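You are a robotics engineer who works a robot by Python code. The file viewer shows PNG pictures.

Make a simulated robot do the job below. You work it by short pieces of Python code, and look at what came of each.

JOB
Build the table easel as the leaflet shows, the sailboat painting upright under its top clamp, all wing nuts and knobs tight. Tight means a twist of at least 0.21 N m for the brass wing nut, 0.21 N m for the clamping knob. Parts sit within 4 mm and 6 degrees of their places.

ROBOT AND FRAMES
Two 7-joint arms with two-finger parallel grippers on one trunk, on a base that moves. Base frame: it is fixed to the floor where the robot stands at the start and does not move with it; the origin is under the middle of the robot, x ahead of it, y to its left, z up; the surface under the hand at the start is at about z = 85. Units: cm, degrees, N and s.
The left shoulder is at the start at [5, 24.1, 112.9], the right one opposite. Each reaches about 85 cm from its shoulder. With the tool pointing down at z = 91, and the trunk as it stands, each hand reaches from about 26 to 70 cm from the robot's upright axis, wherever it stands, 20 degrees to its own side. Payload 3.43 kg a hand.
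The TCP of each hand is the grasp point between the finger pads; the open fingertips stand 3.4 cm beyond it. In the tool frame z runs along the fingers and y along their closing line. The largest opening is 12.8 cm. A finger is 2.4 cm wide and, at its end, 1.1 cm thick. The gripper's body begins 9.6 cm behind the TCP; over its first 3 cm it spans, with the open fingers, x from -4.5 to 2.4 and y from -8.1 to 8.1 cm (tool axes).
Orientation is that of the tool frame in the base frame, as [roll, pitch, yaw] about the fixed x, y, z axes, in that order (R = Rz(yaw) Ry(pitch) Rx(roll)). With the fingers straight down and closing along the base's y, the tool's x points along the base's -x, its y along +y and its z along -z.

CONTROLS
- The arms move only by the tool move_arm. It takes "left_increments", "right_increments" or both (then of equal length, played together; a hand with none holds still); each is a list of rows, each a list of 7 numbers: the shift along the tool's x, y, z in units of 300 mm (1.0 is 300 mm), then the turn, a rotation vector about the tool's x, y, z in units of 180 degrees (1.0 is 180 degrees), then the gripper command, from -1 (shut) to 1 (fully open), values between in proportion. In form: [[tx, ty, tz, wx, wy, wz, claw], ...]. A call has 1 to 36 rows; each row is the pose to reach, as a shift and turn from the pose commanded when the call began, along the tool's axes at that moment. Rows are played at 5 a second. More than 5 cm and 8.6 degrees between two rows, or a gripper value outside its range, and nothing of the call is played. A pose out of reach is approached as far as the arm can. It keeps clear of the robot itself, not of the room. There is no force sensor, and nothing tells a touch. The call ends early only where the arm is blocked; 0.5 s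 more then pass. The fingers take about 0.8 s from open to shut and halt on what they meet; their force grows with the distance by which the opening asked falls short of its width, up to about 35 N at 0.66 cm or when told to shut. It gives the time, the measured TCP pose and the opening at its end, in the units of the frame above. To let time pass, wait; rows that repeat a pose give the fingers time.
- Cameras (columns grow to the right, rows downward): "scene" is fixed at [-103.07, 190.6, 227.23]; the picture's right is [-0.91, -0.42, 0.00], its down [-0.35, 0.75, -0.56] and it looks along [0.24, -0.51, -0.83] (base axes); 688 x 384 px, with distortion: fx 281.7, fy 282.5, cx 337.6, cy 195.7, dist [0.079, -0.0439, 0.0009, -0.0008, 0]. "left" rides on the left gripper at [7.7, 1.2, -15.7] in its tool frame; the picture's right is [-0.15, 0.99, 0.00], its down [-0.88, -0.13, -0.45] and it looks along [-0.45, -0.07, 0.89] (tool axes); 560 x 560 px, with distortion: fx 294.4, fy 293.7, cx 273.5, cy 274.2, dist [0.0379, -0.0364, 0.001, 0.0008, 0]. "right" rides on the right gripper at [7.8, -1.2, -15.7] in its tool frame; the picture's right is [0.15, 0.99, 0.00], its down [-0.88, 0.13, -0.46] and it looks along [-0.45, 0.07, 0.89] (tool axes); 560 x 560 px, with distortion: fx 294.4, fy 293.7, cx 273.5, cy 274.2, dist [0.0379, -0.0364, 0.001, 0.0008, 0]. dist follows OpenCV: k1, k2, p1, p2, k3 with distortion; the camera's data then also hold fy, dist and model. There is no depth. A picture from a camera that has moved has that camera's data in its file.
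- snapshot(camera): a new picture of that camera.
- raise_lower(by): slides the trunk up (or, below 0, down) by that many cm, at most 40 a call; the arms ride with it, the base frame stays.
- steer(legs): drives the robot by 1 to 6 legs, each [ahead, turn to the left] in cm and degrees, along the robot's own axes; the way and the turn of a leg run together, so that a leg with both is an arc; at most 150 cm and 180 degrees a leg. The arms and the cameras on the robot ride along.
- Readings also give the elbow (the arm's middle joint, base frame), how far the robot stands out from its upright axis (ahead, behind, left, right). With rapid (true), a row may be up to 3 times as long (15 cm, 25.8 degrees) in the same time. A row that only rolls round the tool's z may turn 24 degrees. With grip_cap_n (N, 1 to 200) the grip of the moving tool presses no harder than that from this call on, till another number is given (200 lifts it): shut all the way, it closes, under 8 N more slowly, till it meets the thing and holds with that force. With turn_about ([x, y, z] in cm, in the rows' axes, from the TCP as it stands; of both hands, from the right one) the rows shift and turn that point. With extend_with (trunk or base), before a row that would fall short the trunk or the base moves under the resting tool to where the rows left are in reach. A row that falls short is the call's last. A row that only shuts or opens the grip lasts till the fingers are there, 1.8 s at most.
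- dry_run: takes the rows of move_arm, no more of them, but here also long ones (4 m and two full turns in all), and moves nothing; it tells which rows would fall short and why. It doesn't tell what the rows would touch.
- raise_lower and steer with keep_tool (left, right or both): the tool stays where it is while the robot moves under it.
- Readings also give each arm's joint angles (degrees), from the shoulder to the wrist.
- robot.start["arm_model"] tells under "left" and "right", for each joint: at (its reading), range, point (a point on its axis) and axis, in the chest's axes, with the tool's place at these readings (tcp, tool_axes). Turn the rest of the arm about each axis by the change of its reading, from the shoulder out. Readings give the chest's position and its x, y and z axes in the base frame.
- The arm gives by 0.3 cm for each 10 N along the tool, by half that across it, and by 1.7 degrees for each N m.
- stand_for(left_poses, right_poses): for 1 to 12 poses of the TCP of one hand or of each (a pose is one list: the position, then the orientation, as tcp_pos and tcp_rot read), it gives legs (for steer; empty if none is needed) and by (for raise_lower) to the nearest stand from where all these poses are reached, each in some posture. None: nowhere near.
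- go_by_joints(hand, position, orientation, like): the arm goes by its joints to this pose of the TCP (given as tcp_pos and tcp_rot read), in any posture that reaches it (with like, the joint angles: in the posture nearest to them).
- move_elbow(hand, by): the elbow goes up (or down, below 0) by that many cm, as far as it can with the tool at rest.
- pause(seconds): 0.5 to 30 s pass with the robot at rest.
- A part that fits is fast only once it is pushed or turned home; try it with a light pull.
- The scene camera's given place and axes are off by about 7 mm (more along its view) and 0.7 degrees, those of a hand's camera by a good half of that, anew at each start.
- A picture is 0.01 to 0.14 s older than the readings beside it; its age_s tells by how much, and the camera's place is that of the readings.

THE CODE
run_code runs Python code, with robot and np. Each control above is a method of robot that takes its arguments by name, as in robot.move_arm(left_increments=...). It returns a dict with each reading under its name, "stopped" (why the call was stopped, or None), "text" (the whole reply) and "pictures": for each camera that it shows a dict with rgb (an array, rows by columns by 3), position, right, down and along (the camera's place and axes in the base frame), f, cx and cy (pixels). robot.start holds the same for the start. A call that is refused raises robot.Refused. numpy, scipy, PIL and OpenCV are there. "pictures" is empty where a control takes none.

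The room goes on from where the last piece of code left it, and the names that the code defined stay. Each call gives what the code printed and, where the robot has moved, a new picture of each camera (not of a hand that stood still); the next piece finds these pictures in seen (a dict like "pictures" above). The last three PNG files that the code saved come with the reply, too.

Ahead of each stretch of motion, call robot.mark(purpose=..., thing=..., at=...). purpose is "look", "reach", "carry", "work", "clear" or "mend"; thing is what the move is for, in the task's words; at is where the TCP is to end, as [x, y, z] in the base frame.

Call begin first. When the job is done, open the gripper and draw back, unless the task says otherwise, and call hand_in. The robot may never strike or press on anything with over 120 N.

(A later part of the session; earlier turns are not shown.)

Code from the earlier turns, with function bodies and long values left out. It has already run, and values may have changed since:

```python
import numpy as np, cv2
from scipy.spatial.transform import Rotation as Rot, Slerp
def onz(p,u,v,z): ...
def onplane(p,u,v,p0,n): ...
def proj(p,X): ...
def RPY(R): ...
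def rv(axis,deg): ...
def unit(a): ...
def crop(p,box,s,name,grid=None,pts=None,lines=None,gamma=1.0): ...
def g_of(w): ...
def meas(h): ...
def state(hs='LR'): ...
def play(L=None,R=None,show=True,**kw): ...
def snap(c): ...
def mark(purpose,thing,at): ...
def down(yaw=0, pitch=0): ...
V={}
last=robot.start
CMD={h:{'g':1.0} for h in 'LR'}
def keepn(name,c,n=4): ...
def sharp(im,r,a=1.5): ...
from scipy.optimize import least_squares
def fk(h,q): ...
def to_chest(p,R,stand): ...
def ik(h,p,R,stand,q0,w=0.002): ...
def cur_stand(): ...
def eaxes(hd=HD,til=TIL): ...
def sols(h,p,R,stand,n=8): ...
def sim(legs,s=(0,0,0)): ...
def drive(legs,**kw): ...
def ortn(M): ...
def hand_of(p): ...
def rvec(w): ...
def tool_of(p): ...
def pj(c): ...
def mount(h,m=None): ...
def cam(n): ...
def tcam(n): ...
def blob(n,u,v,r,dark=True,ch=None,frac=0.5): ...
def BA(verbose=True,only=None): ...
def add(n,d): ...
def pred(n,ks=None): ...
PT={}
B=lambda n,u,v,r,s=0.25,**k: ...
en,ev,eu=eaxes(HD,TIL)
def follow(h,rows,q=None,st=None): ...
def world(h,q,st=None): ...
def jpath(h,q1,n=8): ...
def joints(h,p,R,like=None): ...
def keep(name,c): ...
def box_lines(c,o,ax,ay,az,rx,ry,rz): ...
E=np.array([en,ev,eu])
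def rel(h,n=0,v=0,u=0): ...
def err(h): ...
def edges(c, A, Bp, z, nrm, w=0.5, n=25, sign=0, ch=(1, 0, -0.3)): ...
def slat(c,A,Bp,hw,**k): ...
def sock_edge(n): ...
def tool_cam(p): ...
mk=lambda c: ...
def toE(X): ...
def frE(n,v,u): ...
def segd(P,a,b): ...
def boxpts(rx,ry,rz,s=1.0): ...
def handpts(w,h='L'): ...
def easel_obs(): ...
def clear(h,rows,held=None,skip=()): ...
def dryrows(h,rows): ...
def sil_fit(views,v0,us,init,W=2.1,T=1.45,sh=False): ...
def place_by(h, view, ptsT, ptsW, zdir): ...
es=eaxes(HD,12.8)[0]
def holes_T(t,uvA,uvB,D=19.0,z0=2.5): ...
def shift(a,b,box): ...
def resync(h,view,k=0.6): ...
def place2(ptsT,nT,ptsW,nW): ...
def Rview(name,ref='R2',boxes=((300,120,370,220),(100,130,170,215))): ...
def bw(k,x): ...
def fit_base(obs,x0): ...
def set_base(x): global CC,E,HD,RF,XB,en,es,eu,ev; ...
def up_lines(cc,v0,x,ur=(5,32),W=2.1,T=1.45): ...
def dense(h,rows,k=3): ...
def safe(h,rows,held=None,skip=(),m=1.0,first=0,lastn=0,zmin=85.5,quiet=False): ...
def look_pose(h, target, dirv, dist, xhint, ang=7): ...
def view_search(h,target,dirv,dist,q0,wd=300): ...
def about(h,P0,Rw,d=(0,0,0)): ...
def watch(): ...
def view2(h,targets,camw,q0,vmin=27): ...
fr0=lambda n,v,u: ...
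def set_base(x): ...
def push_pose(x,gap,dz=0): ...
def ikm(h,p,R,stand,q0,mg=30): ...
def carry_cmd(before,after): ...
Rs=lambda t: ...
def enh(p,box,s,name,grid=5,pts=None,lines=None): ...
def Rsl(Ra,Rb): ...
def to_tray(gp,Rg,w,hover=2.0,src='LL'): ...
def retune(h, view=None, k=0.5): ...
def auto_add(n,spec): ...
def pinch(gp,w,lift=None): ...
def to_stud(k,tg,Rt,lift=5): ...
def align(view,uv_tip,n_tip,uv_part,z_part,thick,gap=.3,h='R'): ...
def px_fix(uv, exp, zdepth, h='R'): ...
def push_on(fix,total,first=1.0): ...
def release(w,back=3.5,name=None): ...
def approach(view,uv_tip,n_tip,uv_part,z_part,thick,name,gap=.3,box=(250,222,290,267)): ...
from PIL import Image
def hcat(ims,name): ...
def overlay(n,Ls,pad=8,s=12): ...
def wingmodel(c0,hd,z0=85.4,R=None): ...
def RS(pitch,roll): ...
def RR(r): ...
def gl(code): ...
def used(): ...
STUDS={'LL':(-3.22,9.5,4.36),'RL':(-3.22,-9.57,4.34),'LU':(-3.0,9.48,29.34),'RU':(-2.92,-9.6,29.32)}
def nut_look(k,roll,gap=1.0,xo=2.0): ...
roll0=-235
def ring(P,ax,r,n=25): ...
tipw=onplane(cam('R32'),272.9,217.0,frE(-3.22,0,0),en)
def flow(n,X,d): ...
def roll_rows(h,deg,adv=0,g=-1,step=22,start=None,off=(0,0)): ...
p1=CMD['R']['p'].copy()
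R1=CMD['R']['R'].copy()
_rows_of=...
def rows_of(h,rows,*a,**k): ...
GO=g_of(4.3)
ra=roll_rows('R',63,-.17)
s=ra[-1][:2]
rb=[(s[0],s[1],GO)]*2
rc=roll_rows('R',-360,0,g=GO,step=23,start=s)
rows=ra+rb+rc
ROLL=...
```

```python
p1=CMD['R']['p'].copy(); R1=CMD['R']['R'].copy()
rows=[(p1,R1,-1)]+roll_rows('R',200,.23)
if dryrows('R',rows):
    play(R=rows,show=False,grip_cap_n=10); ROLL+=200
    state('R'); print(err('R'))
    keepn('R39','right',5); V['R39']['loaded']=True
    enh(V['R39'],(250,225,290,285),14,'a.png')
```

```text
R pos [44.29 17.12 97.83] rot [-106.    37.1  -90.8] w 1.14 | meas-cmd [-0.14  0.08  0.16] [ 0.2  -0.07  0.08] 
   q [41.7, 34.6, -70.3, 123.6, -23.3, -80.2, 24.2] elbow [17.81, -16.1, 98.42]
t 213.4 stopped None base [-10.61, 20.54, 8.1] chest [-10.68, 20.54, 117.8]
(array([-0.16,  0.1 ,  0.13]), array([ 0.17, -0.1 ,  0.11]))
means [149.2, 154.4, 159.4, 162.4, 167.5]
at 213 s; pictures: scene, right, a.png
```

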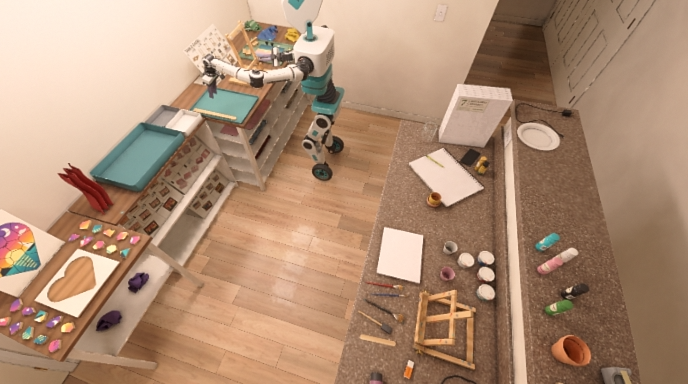

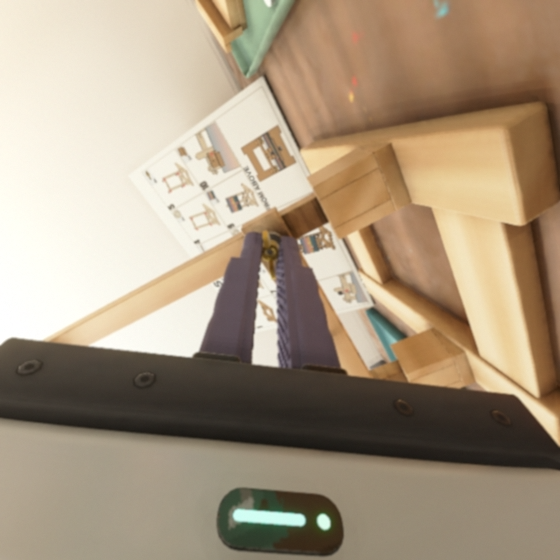

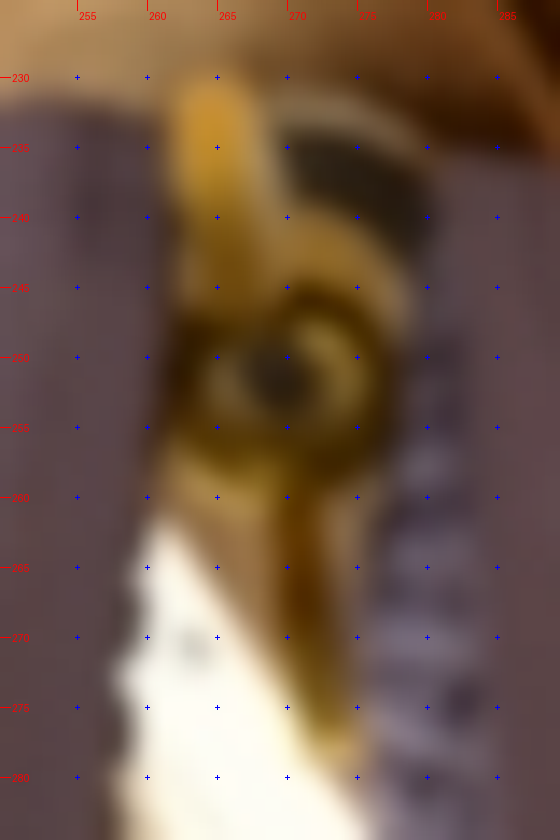

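```python
def rollerr(h='R'):
    p,R=meas(h); return np.degrees(Rot.from_matrix(CMD[h]['R'].T@R).as_rotvec())[2]
def turn(deg,pitch=.46,step=22,**kw):
    global ROLL
    rows=roll_rows('R',deg,pitch*deg/360,step=step); play(R=rows,show=False,**kw); ROLL+=deg
    print('roll %d w %.2f rollerr %.2f j7 %.0f err'%(ROLL,last['right_gripper_width'],rollerr(),last['right_joint angles'][6]),err('R')[0],last['stopped'])
    return last['right_gripper_width']
w=turn(100)
while w<1.24 and ROLL<112: w=turn(18)
keepn('R40','right',5); V['R40']['loaded']=True
enh(V['R40'],(250,225,290,285),14,'a.png')
```

```text
roll 48 w 1.13 rollerr 0.39 j7 98 err [-0.43 -0.11  0.12] None
roll 66 w 1.12 rollerr 0.08 j7 110 err [-0.45 -0.1   0.09] None
roll 84 w 1.12 rollerr 0.00 j7 122 err [-0.45 -0.09  0.08] None
roll 102 w 1.12 rollerr -0.01 j7 132 err [-0.26  0.09  0.13] None
roll 120 w 1.12 rollerr -0.00 j7 147 err [-0.27  0.07  0.11] None
means [177.2, 187.3, 178.1, 177.7, 193.2]
at 217 s; pictures: scene, right, a.png
```

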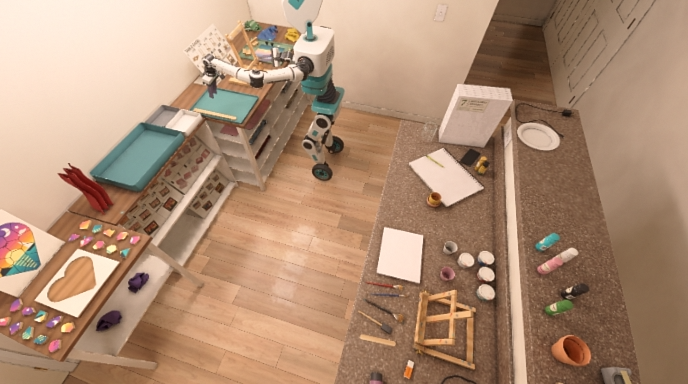

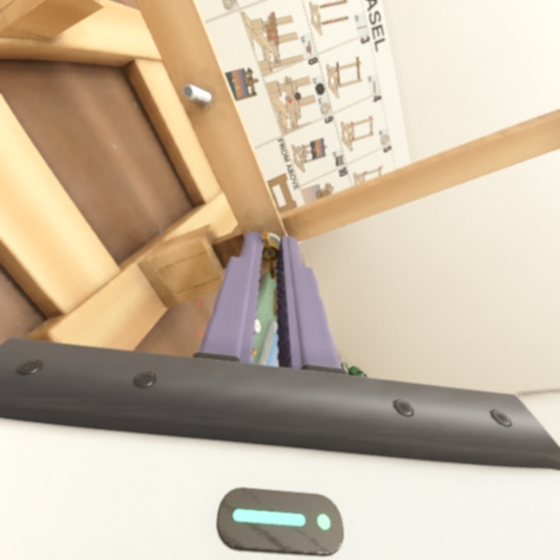

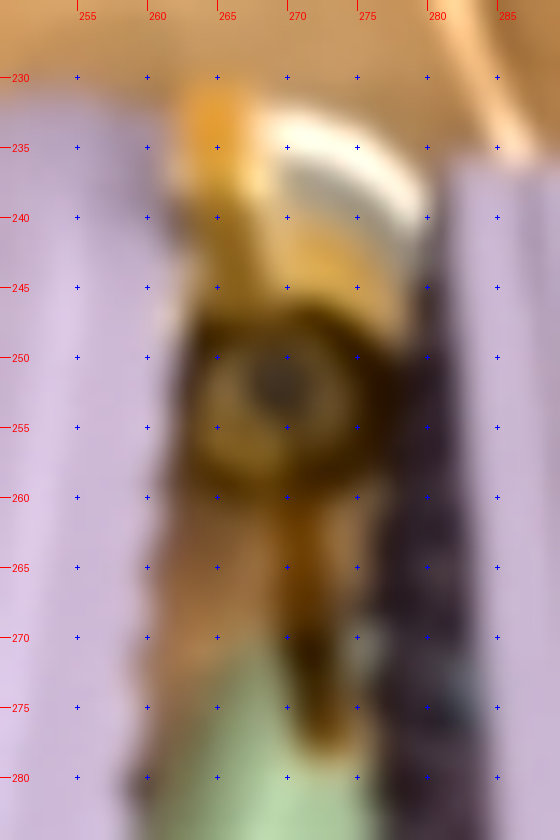

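```python
def gray(c): return cv2.GaussianBlur(c['rgb'].astype(np.float32).mean(2),(0,0),.7)
def track(A,Bv,Xs,r=9,ccmin=.85):
    a=cam(A) if isinstance(A,str) else A; b=cam(Bv) if isinstance(Bv,str) else Bv; ga,gb=gray(a),gray(b); out=[]
    for X in Xs:
        X=np.array(X); nrm=unit(X-a['position']); ua=proj(a,[X])[0]
        P=[onplane(a,*(ua+d),X,nrm) for d in ([0,0],[5,0],[0,5])]; ub=proj(b,P); M=np.array([ub[1]-ub[0],ub[2]-ub[0]]).T/5
        if min(ua.min(),ub[0].min())<r+3 or max(ua.max(),ub[0].max())>556-r: continue
        T=cv2.getRectSubPix(ga,(2*r+1,2*r+1),tuple(map(float,ua)))
        R_=r+7; Wm=np.c_[M,ub[0]-M@[R_,R_]].astype(np.float32)
        S=cv2.warpAffine(gb,Wm,(2*R_+1,2*R_+1),flags=cv2.INTER_CUBIC|cv2.WARP_INVERSE_MAP)
        m=cv2.matchTemplate(S,T,cv2.TM_CCOEFF_NORMED); j,i=np.unravel_index(m.argmax(),m.shape)
        Wt=np.array([[1,0,i],[0,1,j]],np.float32)
        try: cc,Wt=cv2.findTransformECC(T,S,Wt,cv2.MOTION_TRANSLATION,(3,40,1e-5),None,1)
        except cv2.error: continue
        if cc>=ccmin: out.append((X,ub[0]+M@(Wt[:,2]+r-R_),cc))
    return out
def moved(c,x):
    Rw=Rot.from_rotvec(x[3:]).as_matrix(); d=dict(c); P0=c['tp']+c['tR']@[0,0,3.4]
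    d['position']=P0+Rw@(c['position']-P0)+x[:3]; d['tp']=P0+Rw@(c['tp']-P0)+x[:3]; d['tR']=Rw@c['tR']
    for k in ('right','down','along'): d[k]=Rw@np.array(c[k])
    return d
def relpose(A,Bv,Xs,rot=.25,show=True,**k):
    tr=track(A,Bv,Xs,**k); b=cam(Bv) if isinstance(Bv,str) else Bv
    f=lambda x:np.r_[((proj(moved(b,x),[t[0] for t in tr])-np.array([t[1] for t in tr]))/.25).ravel(),np.degrees(x[3:])/rot,x[:3]/1.0]
    s=least_squares(f,np.zeros(6),loss='soft_l1'); d=moved(b,s.x)
    if show: print(Bv if isinstance(Bv,str) else '',len(tr),'pts rms %.2f'%(.25*np.sqrt(np.mean(s.fun[:-6]**2))),'corr',E@s.x[:3],np.degrees(E@s.x[3:]).round(2),'nut base',toE(d['tp']+d['tR']@[0,0,3.63]))
    return d
c=cam('R34'); print(c.keys())
Xs=[frE(-5.7,0,4.3),frE(-1.7,0,4.36)]+[bw(k,XB) for k in ['sRfo','sRfi','railRi','railRo']]
g=gray(c); mask=np.zeros((560,560),np.uint8); mask[10:340,10:330]=1; cv2.fillPoly(mask,[np.array([[230,220],[310,220],[350,360],[180,360]])],0)
cs=cv2.goodFeaturesToTrack(g,40,.01,12,mask=mask,blockSize=5).reshape(-1,2)
crop(V['R34'],(0,0,340,360),3,'a.png',grid=20,pts=cs); print(cs.astype(int).tolist()); print(proj(c,Xs))
```

```text
dict_keys(['position', 'right', 'down', 'along', 'f', 'cx', 'cy', 'fy', 'dist', 'model', 'age_s', 'rgb', 'tp', 'tR', 'cp', 'cR', 'w', 'loaded'])
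[[248, 97], [240, 73], [311, 154], [300, 60], [321, 116], [318, 135], [289, 93], [249, 83], [215, 84], [259, 15], [312, 89], [206, 208], [226, 105], [287, 164], [178, 97], [271, 188], [198, 106], [296, 185], [327, 57], [305, 142], [78, 324], [282, 204], [323, 182], [90, 29], [275, 139], [126, 76], [278, 78], [290, 36], [147, 71], [308, 16], [295, 120], [282, 217], [268, 35], [130, 279], [290, 144], [300, 201], [265, 47], [276, 91], [177, 11], [271, 58]]
[[174.41 102.69]
 [195.89 105.88]
 [231.07 287.75]
 [201.87 242.84]
 [ 61.72 340.85]
 [116.22 393.45]]
at 217 s; pictures: a.png
```

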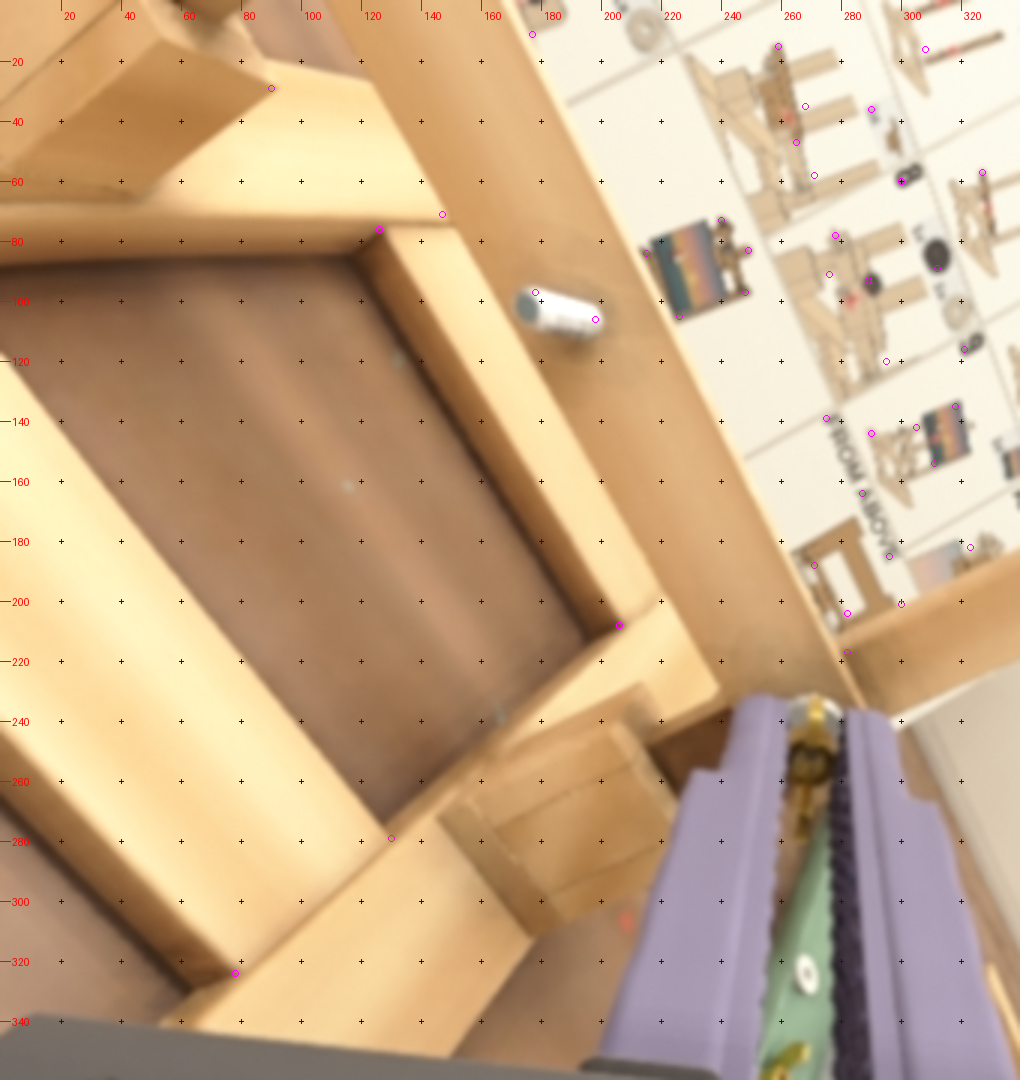

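```python
c=cam('R34')
XE=[onplane(c,175,101.5,frE(-5.7,0,0),en),onplane(c,90,29,frE(2.1,0,0),en)*0+onz(c,90,29,91.7),onz(c,126,76,86.8),onz(c,206,208,86.8),onz(c,78,324,86.8),onz(c,128,277,86.3),onplane(c,280,214,frE(-.5,0,0),en),onz(c,177,312,87.1),onz(c,145,271,87.1),onz(c,54,13,92.5)]
print([toE(X).round(1).tolist() for X in XE])
for n in ['R32','R33','R34','R35','R36','R37','R38','R39','R40']:
    try: relpose('R34',n,XE,ccmin=.8)
    except Exception as e: print(n,e)
print()
nl=unit(np.cross(PT['l8']-PT['la3'],PT['lk']-PT['la3']))
XW=[onplane(c,*uv,PT['l8'],nl) for uv in [(240,80),(312,89),(311,147),(289,93),(300,60),(287,164),(262,30),(275,188)]]+[onz(c,116,162,85.05),onz(c,133,118,85.05),onz(c,166,239,85.05),onz(c,209,307,85.05)]
for n in ['R33','R34','R37','R38','R40']:
    try: relpose('R34',n,XW,ccmin=.7,r=7)
    except Exception as e: print(n,e)
```

```text
[[-5.7, 0.0, 4.4], [1.9, 7.3, -0.0], [11.9, 7.1, -2.9], [11.8, -7.2, -3.0], [-7.7, -7.2, -7.1], [-2.2, -7.2, -6.4], [-0.5, -8.4, 5.8], [-1.5, -11.9, -5.5], [-1.5, -7.6, -5.5], [-1.8, 7.4, -0.0]]
R32 8 pts rms 0.44 corr [-0.19 -0.06  0.05] [-0.    0.09 -0.04] nut base [ -4.44 -11.29   3.35]
R33 10 pts rms 0.15 corr [-0.13 -0.08  0.16] [-0.    0.08  0.06] nut base [-3.62 -9.57  4.44]
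R34 10 pts rms 0.00 corr [-0.  0.  0.] [ 0.  0. -0.] nut base [-3.13 -9.62  4.4 ]
R35 6 pts rms 2.05 corr [-0.02  0.02 -0.12] [-0.35 -0.47 -0.09] nut base [-2.88 -9.59  4.27]
R36 6 pts rms 2.00 corr [-0.04 -0.03 -0.15] [-0.45 -0.5  -0.15] nut base [-2.85 -9.57  4.28]
R37 7 pts rms 0.29 corr [-0.05 -0.02 -0.04] [0.27 0.06 0.08] nut base [-2.83 -9.59  4.39]
R38 6 pts rms 0.32 corr [-0.08  0.03 -0.05] [ 0.15 -0.39  0.13] nut base [-2.76 -9.53  4.3 ]
R39 5 pts rms 2.18 corr [ 0.43 -0.67 -0.33] [1.32 0.76 0.74] nut base [ -2.18 -10.12   4.09]
R40 8 pts rms 0.14 corr [-0.12 -0.13  0.01] [ 0.17  0.04 -0.  ] nut base [-2.64 -9.7   4.39]

R33 12 pts rms 0.08 corr [-0.15 -0.09  0.18] [-0.02  0.1   0.06] nut base [-3.63 -9.58  4.46]
R34 12 pts rms 0.00 corr [0. 0. 0.] [0. 0. 0.] nut base [-3.13 -9.62  4.4 ]
R37 11 pts rms 1.21 corr [-0.02  0.03 -0.1 ] [ 0.08 -0.2   0.03] nut base [-2.79 -9.53  4.33]
R38 11 pts rms 0.86 corr [-0.3   0.06  0.22] [ 0.1   0.26 -0.1 ] nut base [-2.98 -9.5   4.56]
R40 11 pts rms 0.11 corr [-0.03 -0.09 -0.02] [-0.01 -0.08 -0.02] nut base [-2.56 -9.66  4.35]
at 217 s; pictures: none, as the robot has not moved
```

```python
def rewind(deg,adv=0,w=4.3):
    global ROLL
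    g=g_of(w); p,R=CMD['R']['p'].copy(),CMD['R']['R'].copy()
    rows=[(p,R,g)]+roll_rows('R',-deg,adv,g=g,step=23.5)
    assert dryrows('R',rows)
    play(R=rows,show=False); ROLL-=deg; print('rewound to',ROLL,'j7',last['right_joint angles'][6],err('R')[0],last['stopped'])
rewind(372,-.25)
keepn('R41','right',6)
enh(V['R38'],(250,228,290,285),14,'t1.png'); enh(V['R41'],(250,228,290,285),14,'t2.png'); hcat(['t1.png','t2.png'],'a.png')
relpose('R38','R41',XE,ccmin=.8)
for nm,box in [('wingtop',(268,230,277,240)),('wingbot',(262,268,274,284)),('tip',(265,249,275,258)),('washerL',(252,236,263,254)),('bar',(280,255,296,272))]:
    try: print(nm,shift(V['R38'],V['R41'],box))
    except Exception as e: print(nm,'x')
```

```text
rewound to -252 j7 -128.5 [-0.15 -0.04  0.04] None
means [173.7, 170.4, 177.9, 170.8, 176.4, 175.7]
R41 8 pts rms 0.07 corr [-0.    0.   -0.07] [-0.3  -0.04 -0.01] nut base [-2.57 -9.59  4.25]
wingtop x
wingbot (array([ 1.08, -0.18], dtype=float32), 0.646)
tip x
washerL (array([ 2.02, -1.17], dtype=float32), 0.942)
bar (array([ 0.92, -0.62], dtype=float32), 0.903)
at 223 s; pictures: scene, right, t1.png, t2.png, a.png
```

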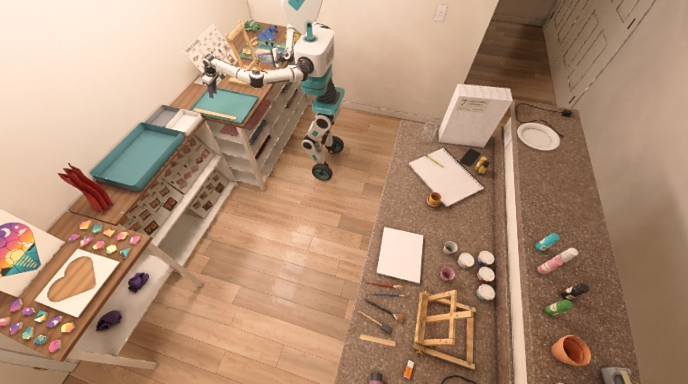

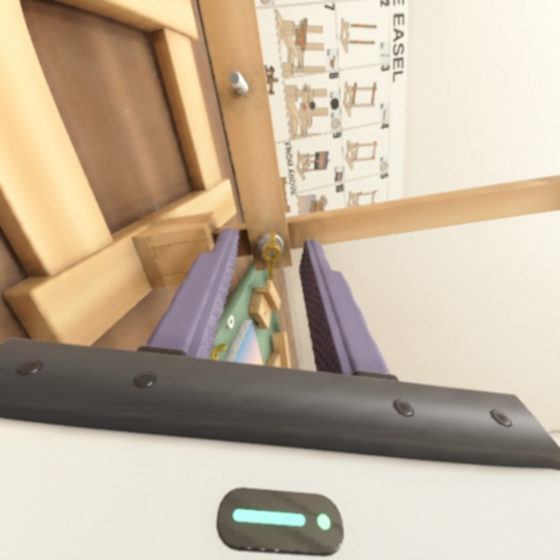

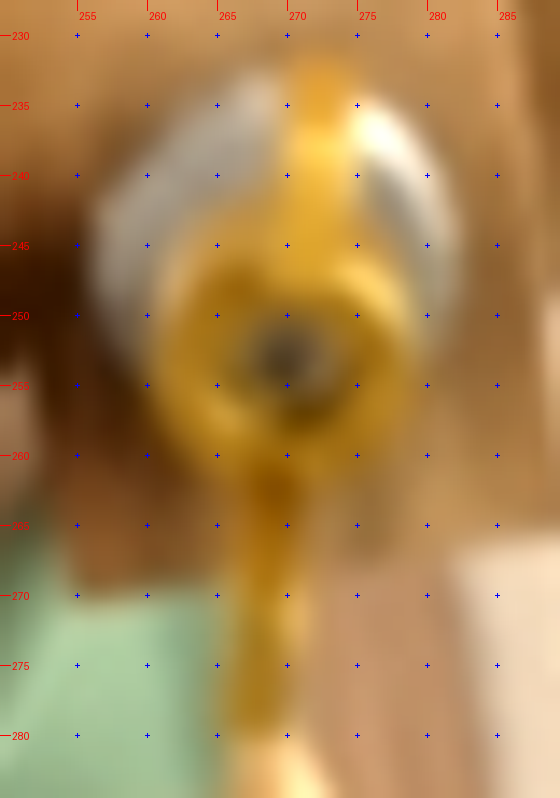

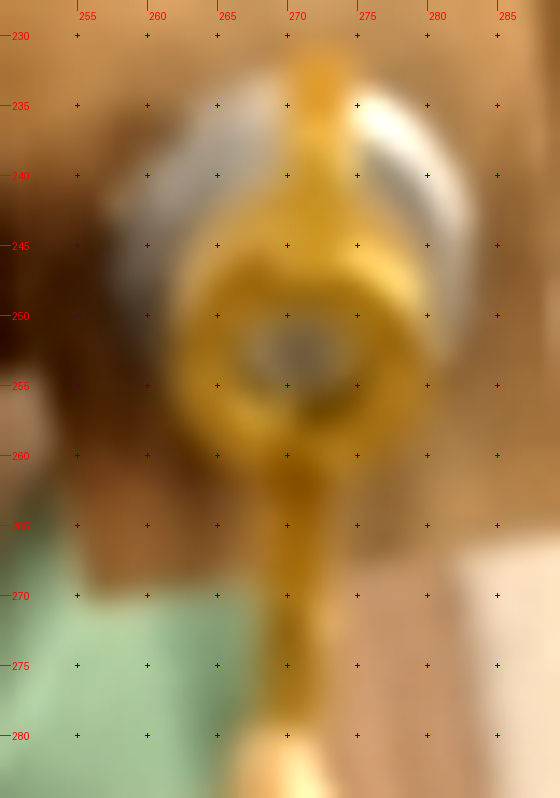

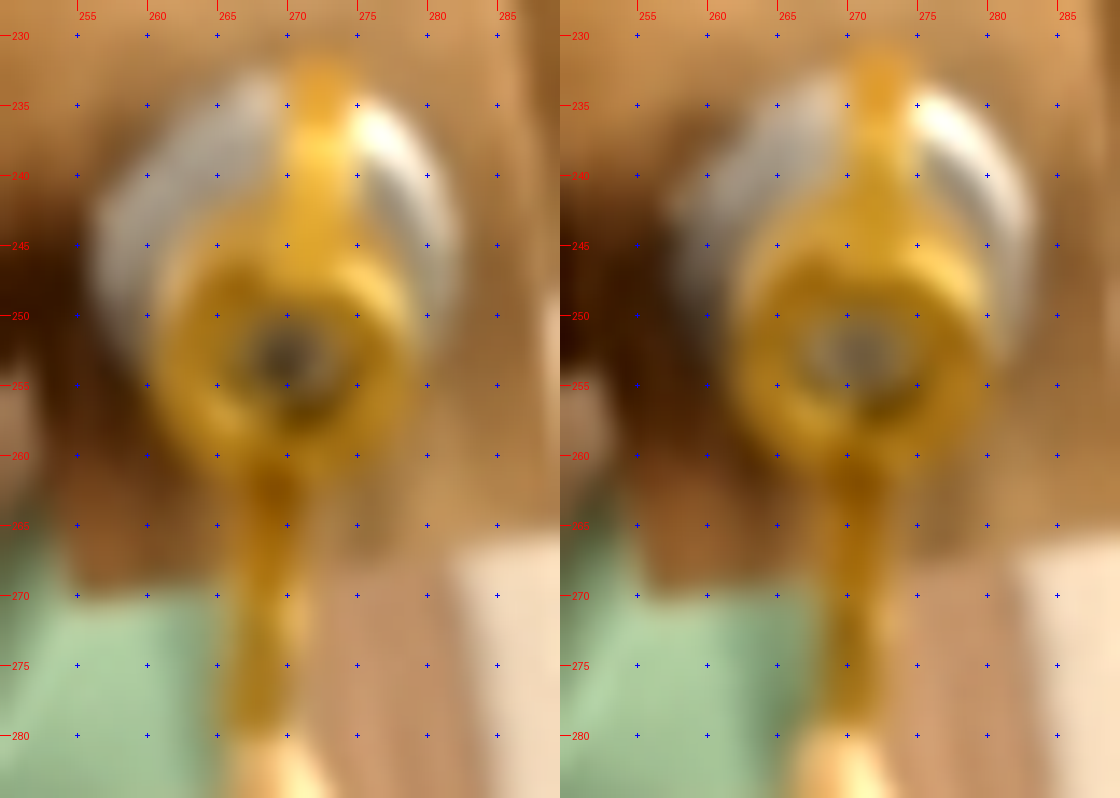

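```python
def stroke(deg,adv,lat=np.zeros(3),cap=12):
    global ROLL
    p,R=CMD['R']['p'].copy(),CMD['R']['R'].copy()
    rows=[(p+lat,R,-1)]+roll_rows('R',deg,adv,step=23.5,start=(p+lat,R))
    assert dryrows('R',rows)
    play(R=rows,show=False,grip_cap_n=cap); ROLL+=deg
    print('turned to',ROLL,'w',last['right_gripper_width'],'j7',last['right_joint angles'][6],err('R')[0],'rollerr %.2f'%rollerr(),last['stopped'])
    return last['right_gripper_width']
ims=[]
for i,nm in enumerate(['R42','R43']):
    w=stroke(374 if i==0 else 374,.09,lat=(eu*.06-es*.05) if i==0 else np.zeros(3))
    if w>1.25: break
    rewind(374)
    keepn(nm,'right',6); enh(V[nm],(250,228,290,285),14,'t.png'); ims.append(Image.open('t.png').copy()); relpose('R38',nm,XE,ccmin=.8)
hcat(ims,'a.png')
```

```text
turned to 122 w 1.11 j7 150.0 [-0.02  0.07  0.13] rollerr 0.28 None
rewound to -252 j7 -128.4 [-0.14  0.03  0.2 ] None
means [178.4, 170.6, 181.5, 178.6, 173.0, 183.3]
R42 8 pts rms 0.09 corr [ 0.01 -0.06 -0.01] [-0.21  0.02  0.05] nut base [-2.51 -9.61  4.46]
turned to 122 w 1.12 j7 148.3 [-0.08 -0.    0.12] rollerr -0.25 None
rewound to -252 j7 -129.2 [-0.1  -0.18 -0.01] None
means [175.9, 176.1, 175.5, 181.3, 175.1, 177.5]
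R43 8 pts rms 0.14 corr [-0.04 -0.02  0.02] [-0.28  0.05 -0.11] nut base [-2.45 -9.68  4.38]
at 248 s; pictures: scene, t.png, a.png
```

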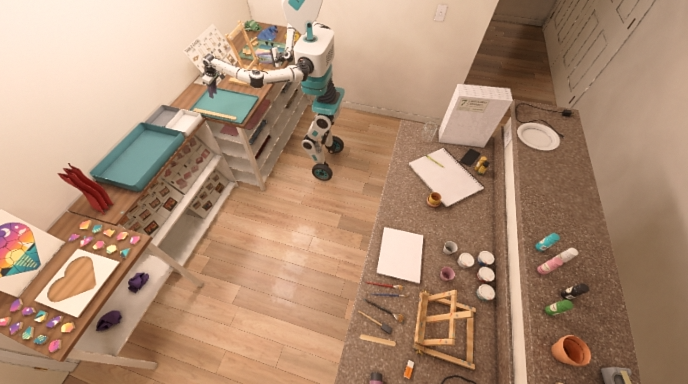

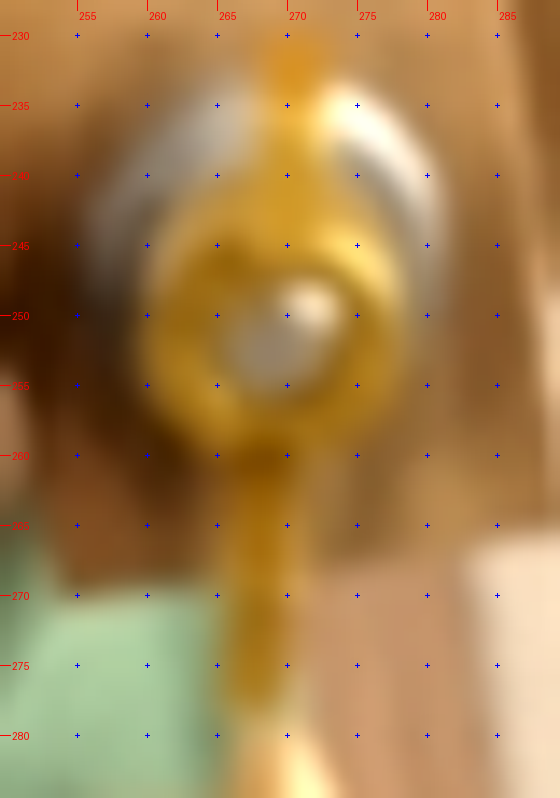

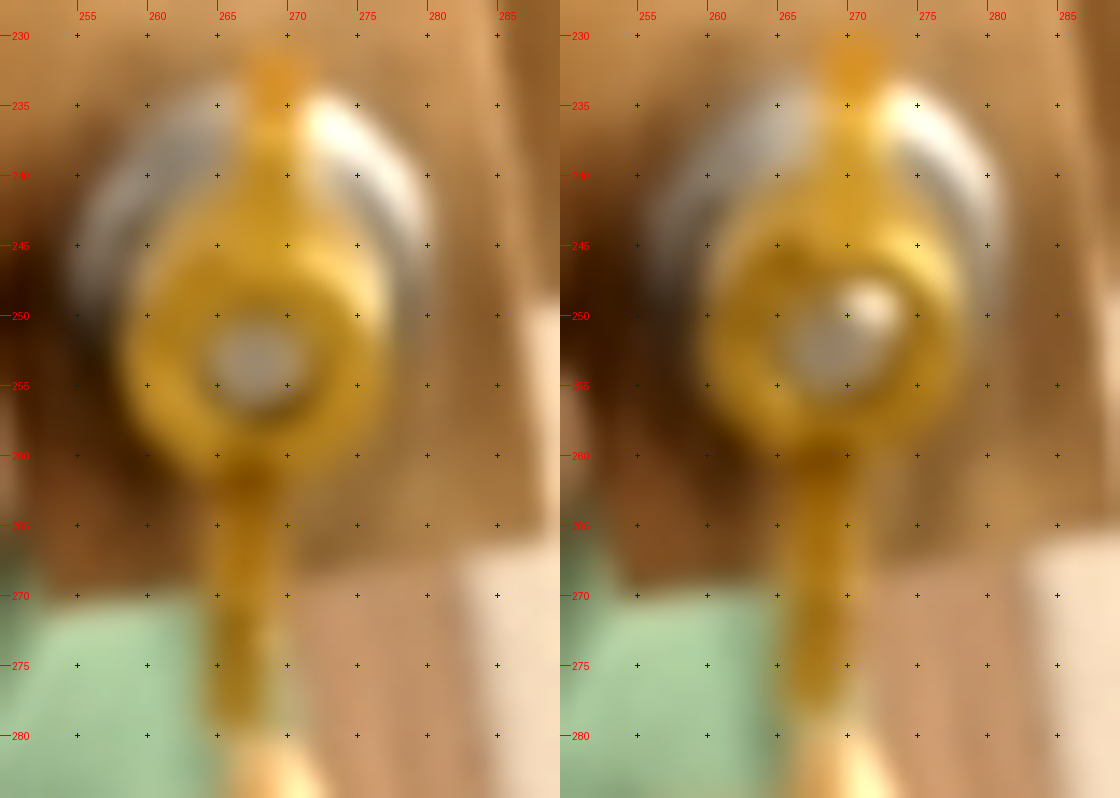

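```python
w=stroke(46,.06,lat=es*.06,cap=10)
while w<1.22 and ROLL<112: w=turn(20,pitch=.12)
keepn('R44','right',5); V['R44']['loaded']=True
enh(V['R44'],(250,225,290,285),14,'a.png')
```

```text
turned to -206 w 1.13 j7 -96.4 [-0.06  0.02  0.09] rollerr 0.38 None
roll -186 w 1.13 rollerr 0.13 j7 -82 err [-0.05  0.02  0.11] None
roll -166 w 1.13 rollerr 0.04 j7 -66 err [-0.07 -0.03  0.1 ] None
roll -146 w 1.13 rollerr -0.01 j7 -50 err [-0.07 -0.02  0.08] None
roll -126 w 1.13 rollerr -0.02 j7 -35 err [-0.16  0.06  0.04] None
roll -106 w 1.13 rollerr 0.10 j7 -19 err [-0.15  0.06  0.04] None
roll -86 w 1.13 rollerr 0.12 j7 -4 err [-0.14  0.07  0.02] None
roll -66 w 1.13 rollerr 0.36 j7 12 err [-0.14  0.08  0.02] None
roll -46 w 1.13 rollerr 0.20 j7 28 err [-0.14  0.09 -0.  ] None
roll -26 w 1.14 rollerr -0.22 j7 43 err [-0.08 -0.01 -0.09] None
roll -6 w 1.16 rollerr -0.26 j7 58 err [-0.08 -0.04 -0.08] None
roll 14 w 1.27 rollerr -0.64 j7 72 err [-0.18 -0.02  0.01] None
means [153.8, 146.7, 153.6, 156.8, 135.0]
at 259 s; pictures: scene, right, a.png
```

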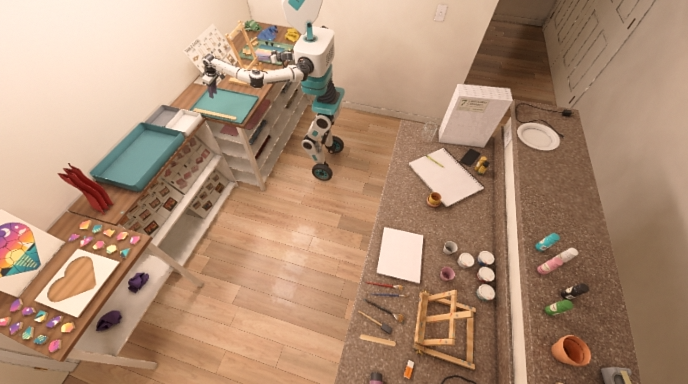

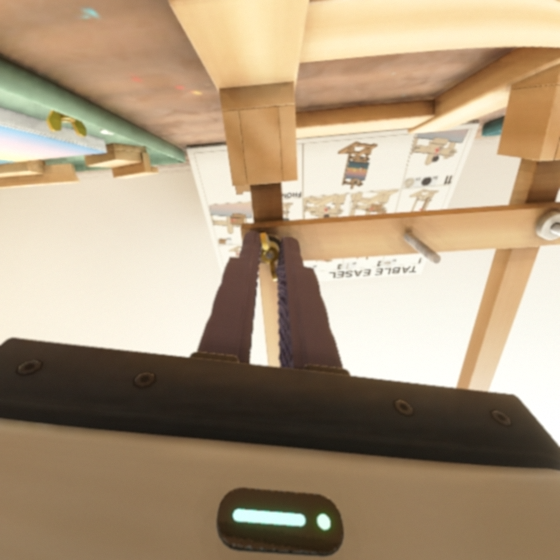

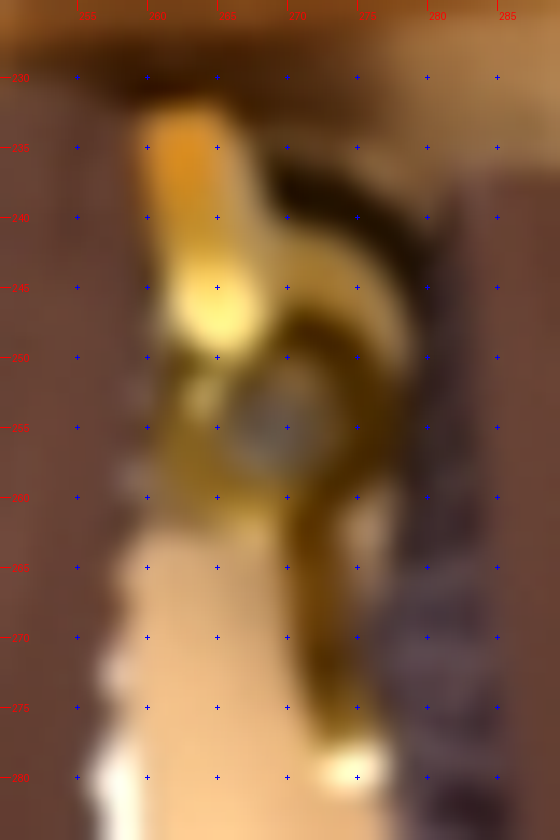

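```python
c=cam('R44')
P=[frE(-5.7,0,4.3),frE(-1.7,0,4.36),frE(*STUDS['LL']),frE(*STUDS['RL'])]+[bw(k,XB) for k in ['sRfo','sRfi','sLfi','bLi','bRi','bRo']]+[PT['l8'],PT['lk'],PT['lsun']]
crop(V['R44'],(180,60,560,300),4,'a.png',grid=20,pts=proj(c,P))
c=cam('R18'); crop(V['R18'],(180,60,560,300),4,'b.png',grid=20,pts=proj(c,P))
```

```text
at 259 s; pictures: a.png, b.png
```

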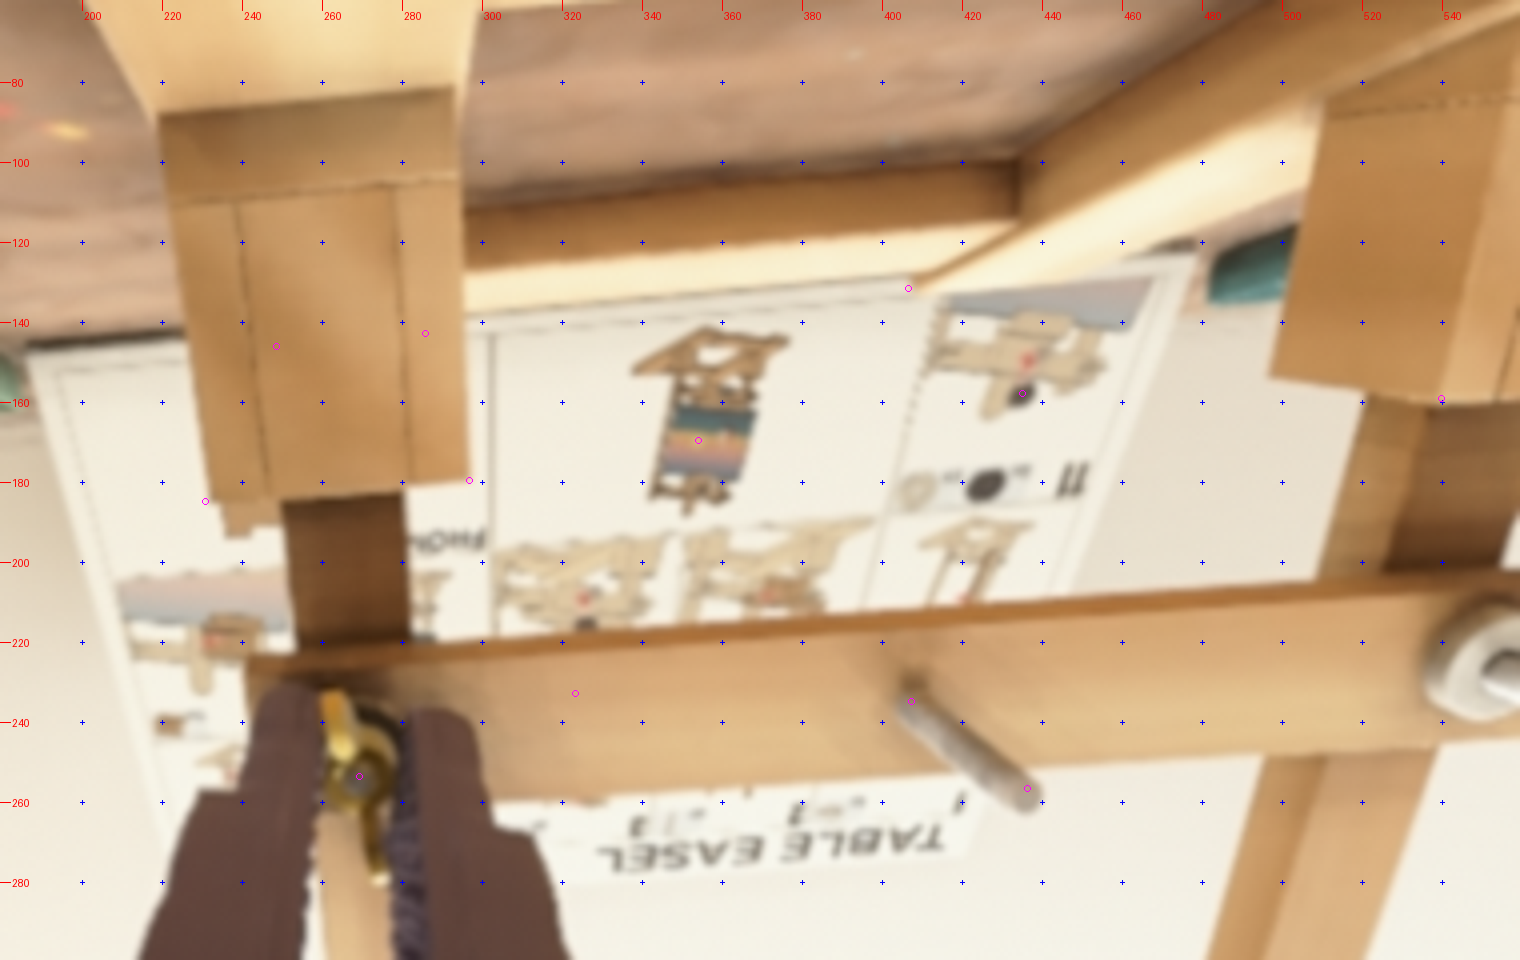

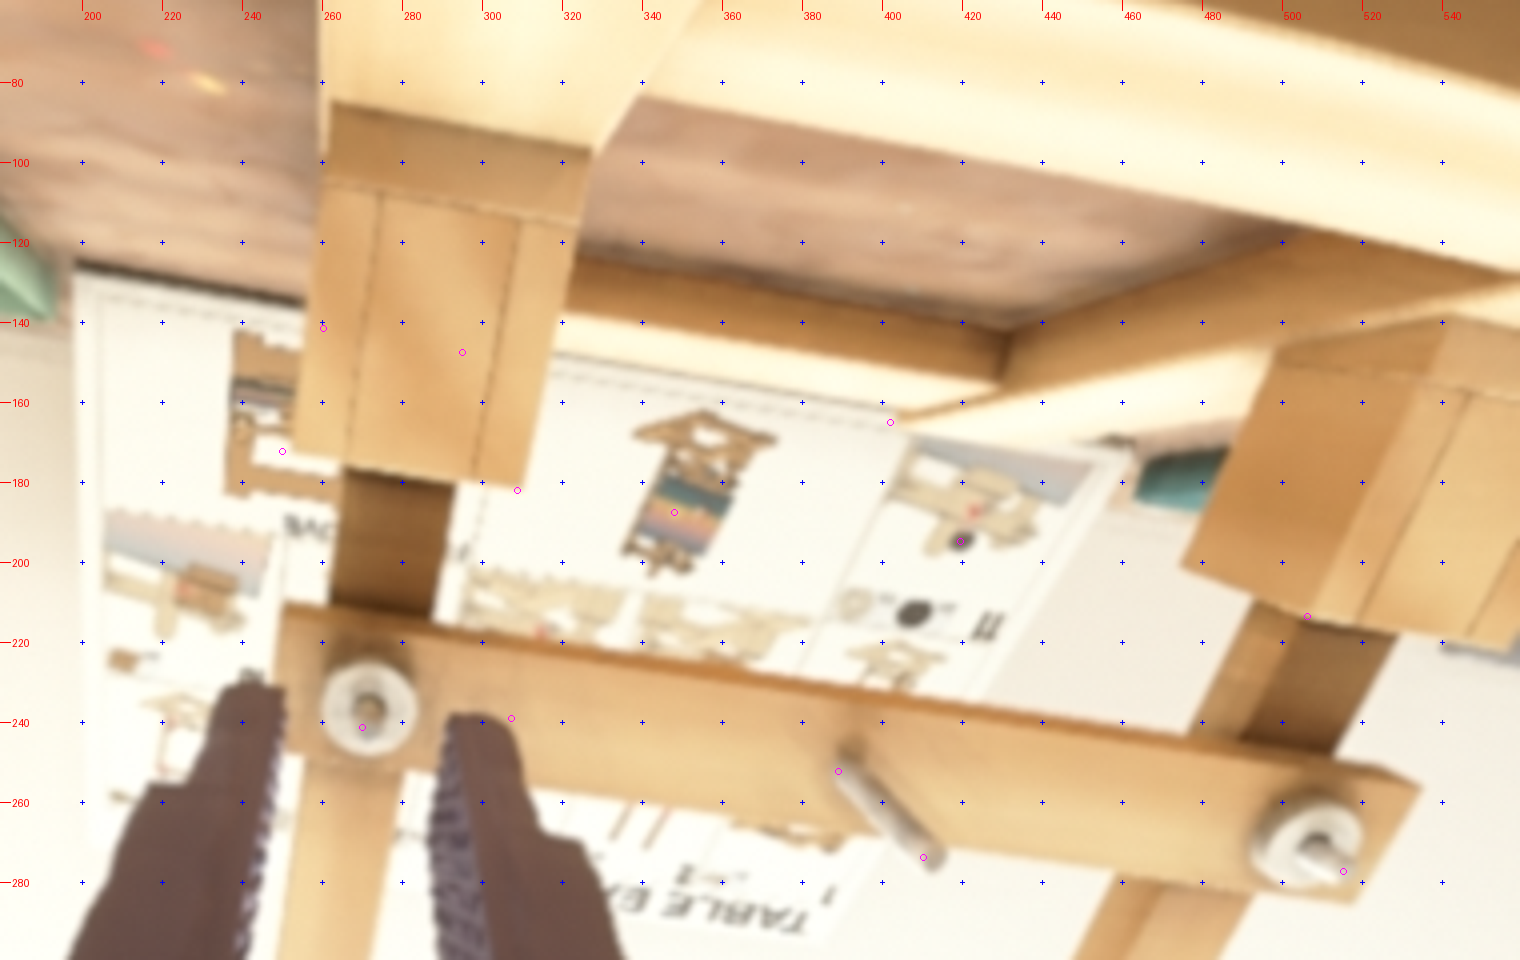

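```python
w=turn(10,pitch=.12,grip_cap_n=13)
keepn('R45','right',5); V['R45']['loaded']=True
enh(V['R45'],(250,225,290,285),14,'a.png')
c=cam('R45'); crop(V['R45'],(180,60,560,300),4,'b.png',grid=20,pts=proj(c,P))
```

```text
roll 24 w 1.31 rollerr -0.68 j7 79 err [-0.18 -0.01 -0.01] None
means [154.1, 158.7, 156.8, 156.2, 157.8]
at 259 s; pictures: scene, right, a.png, b.png
```

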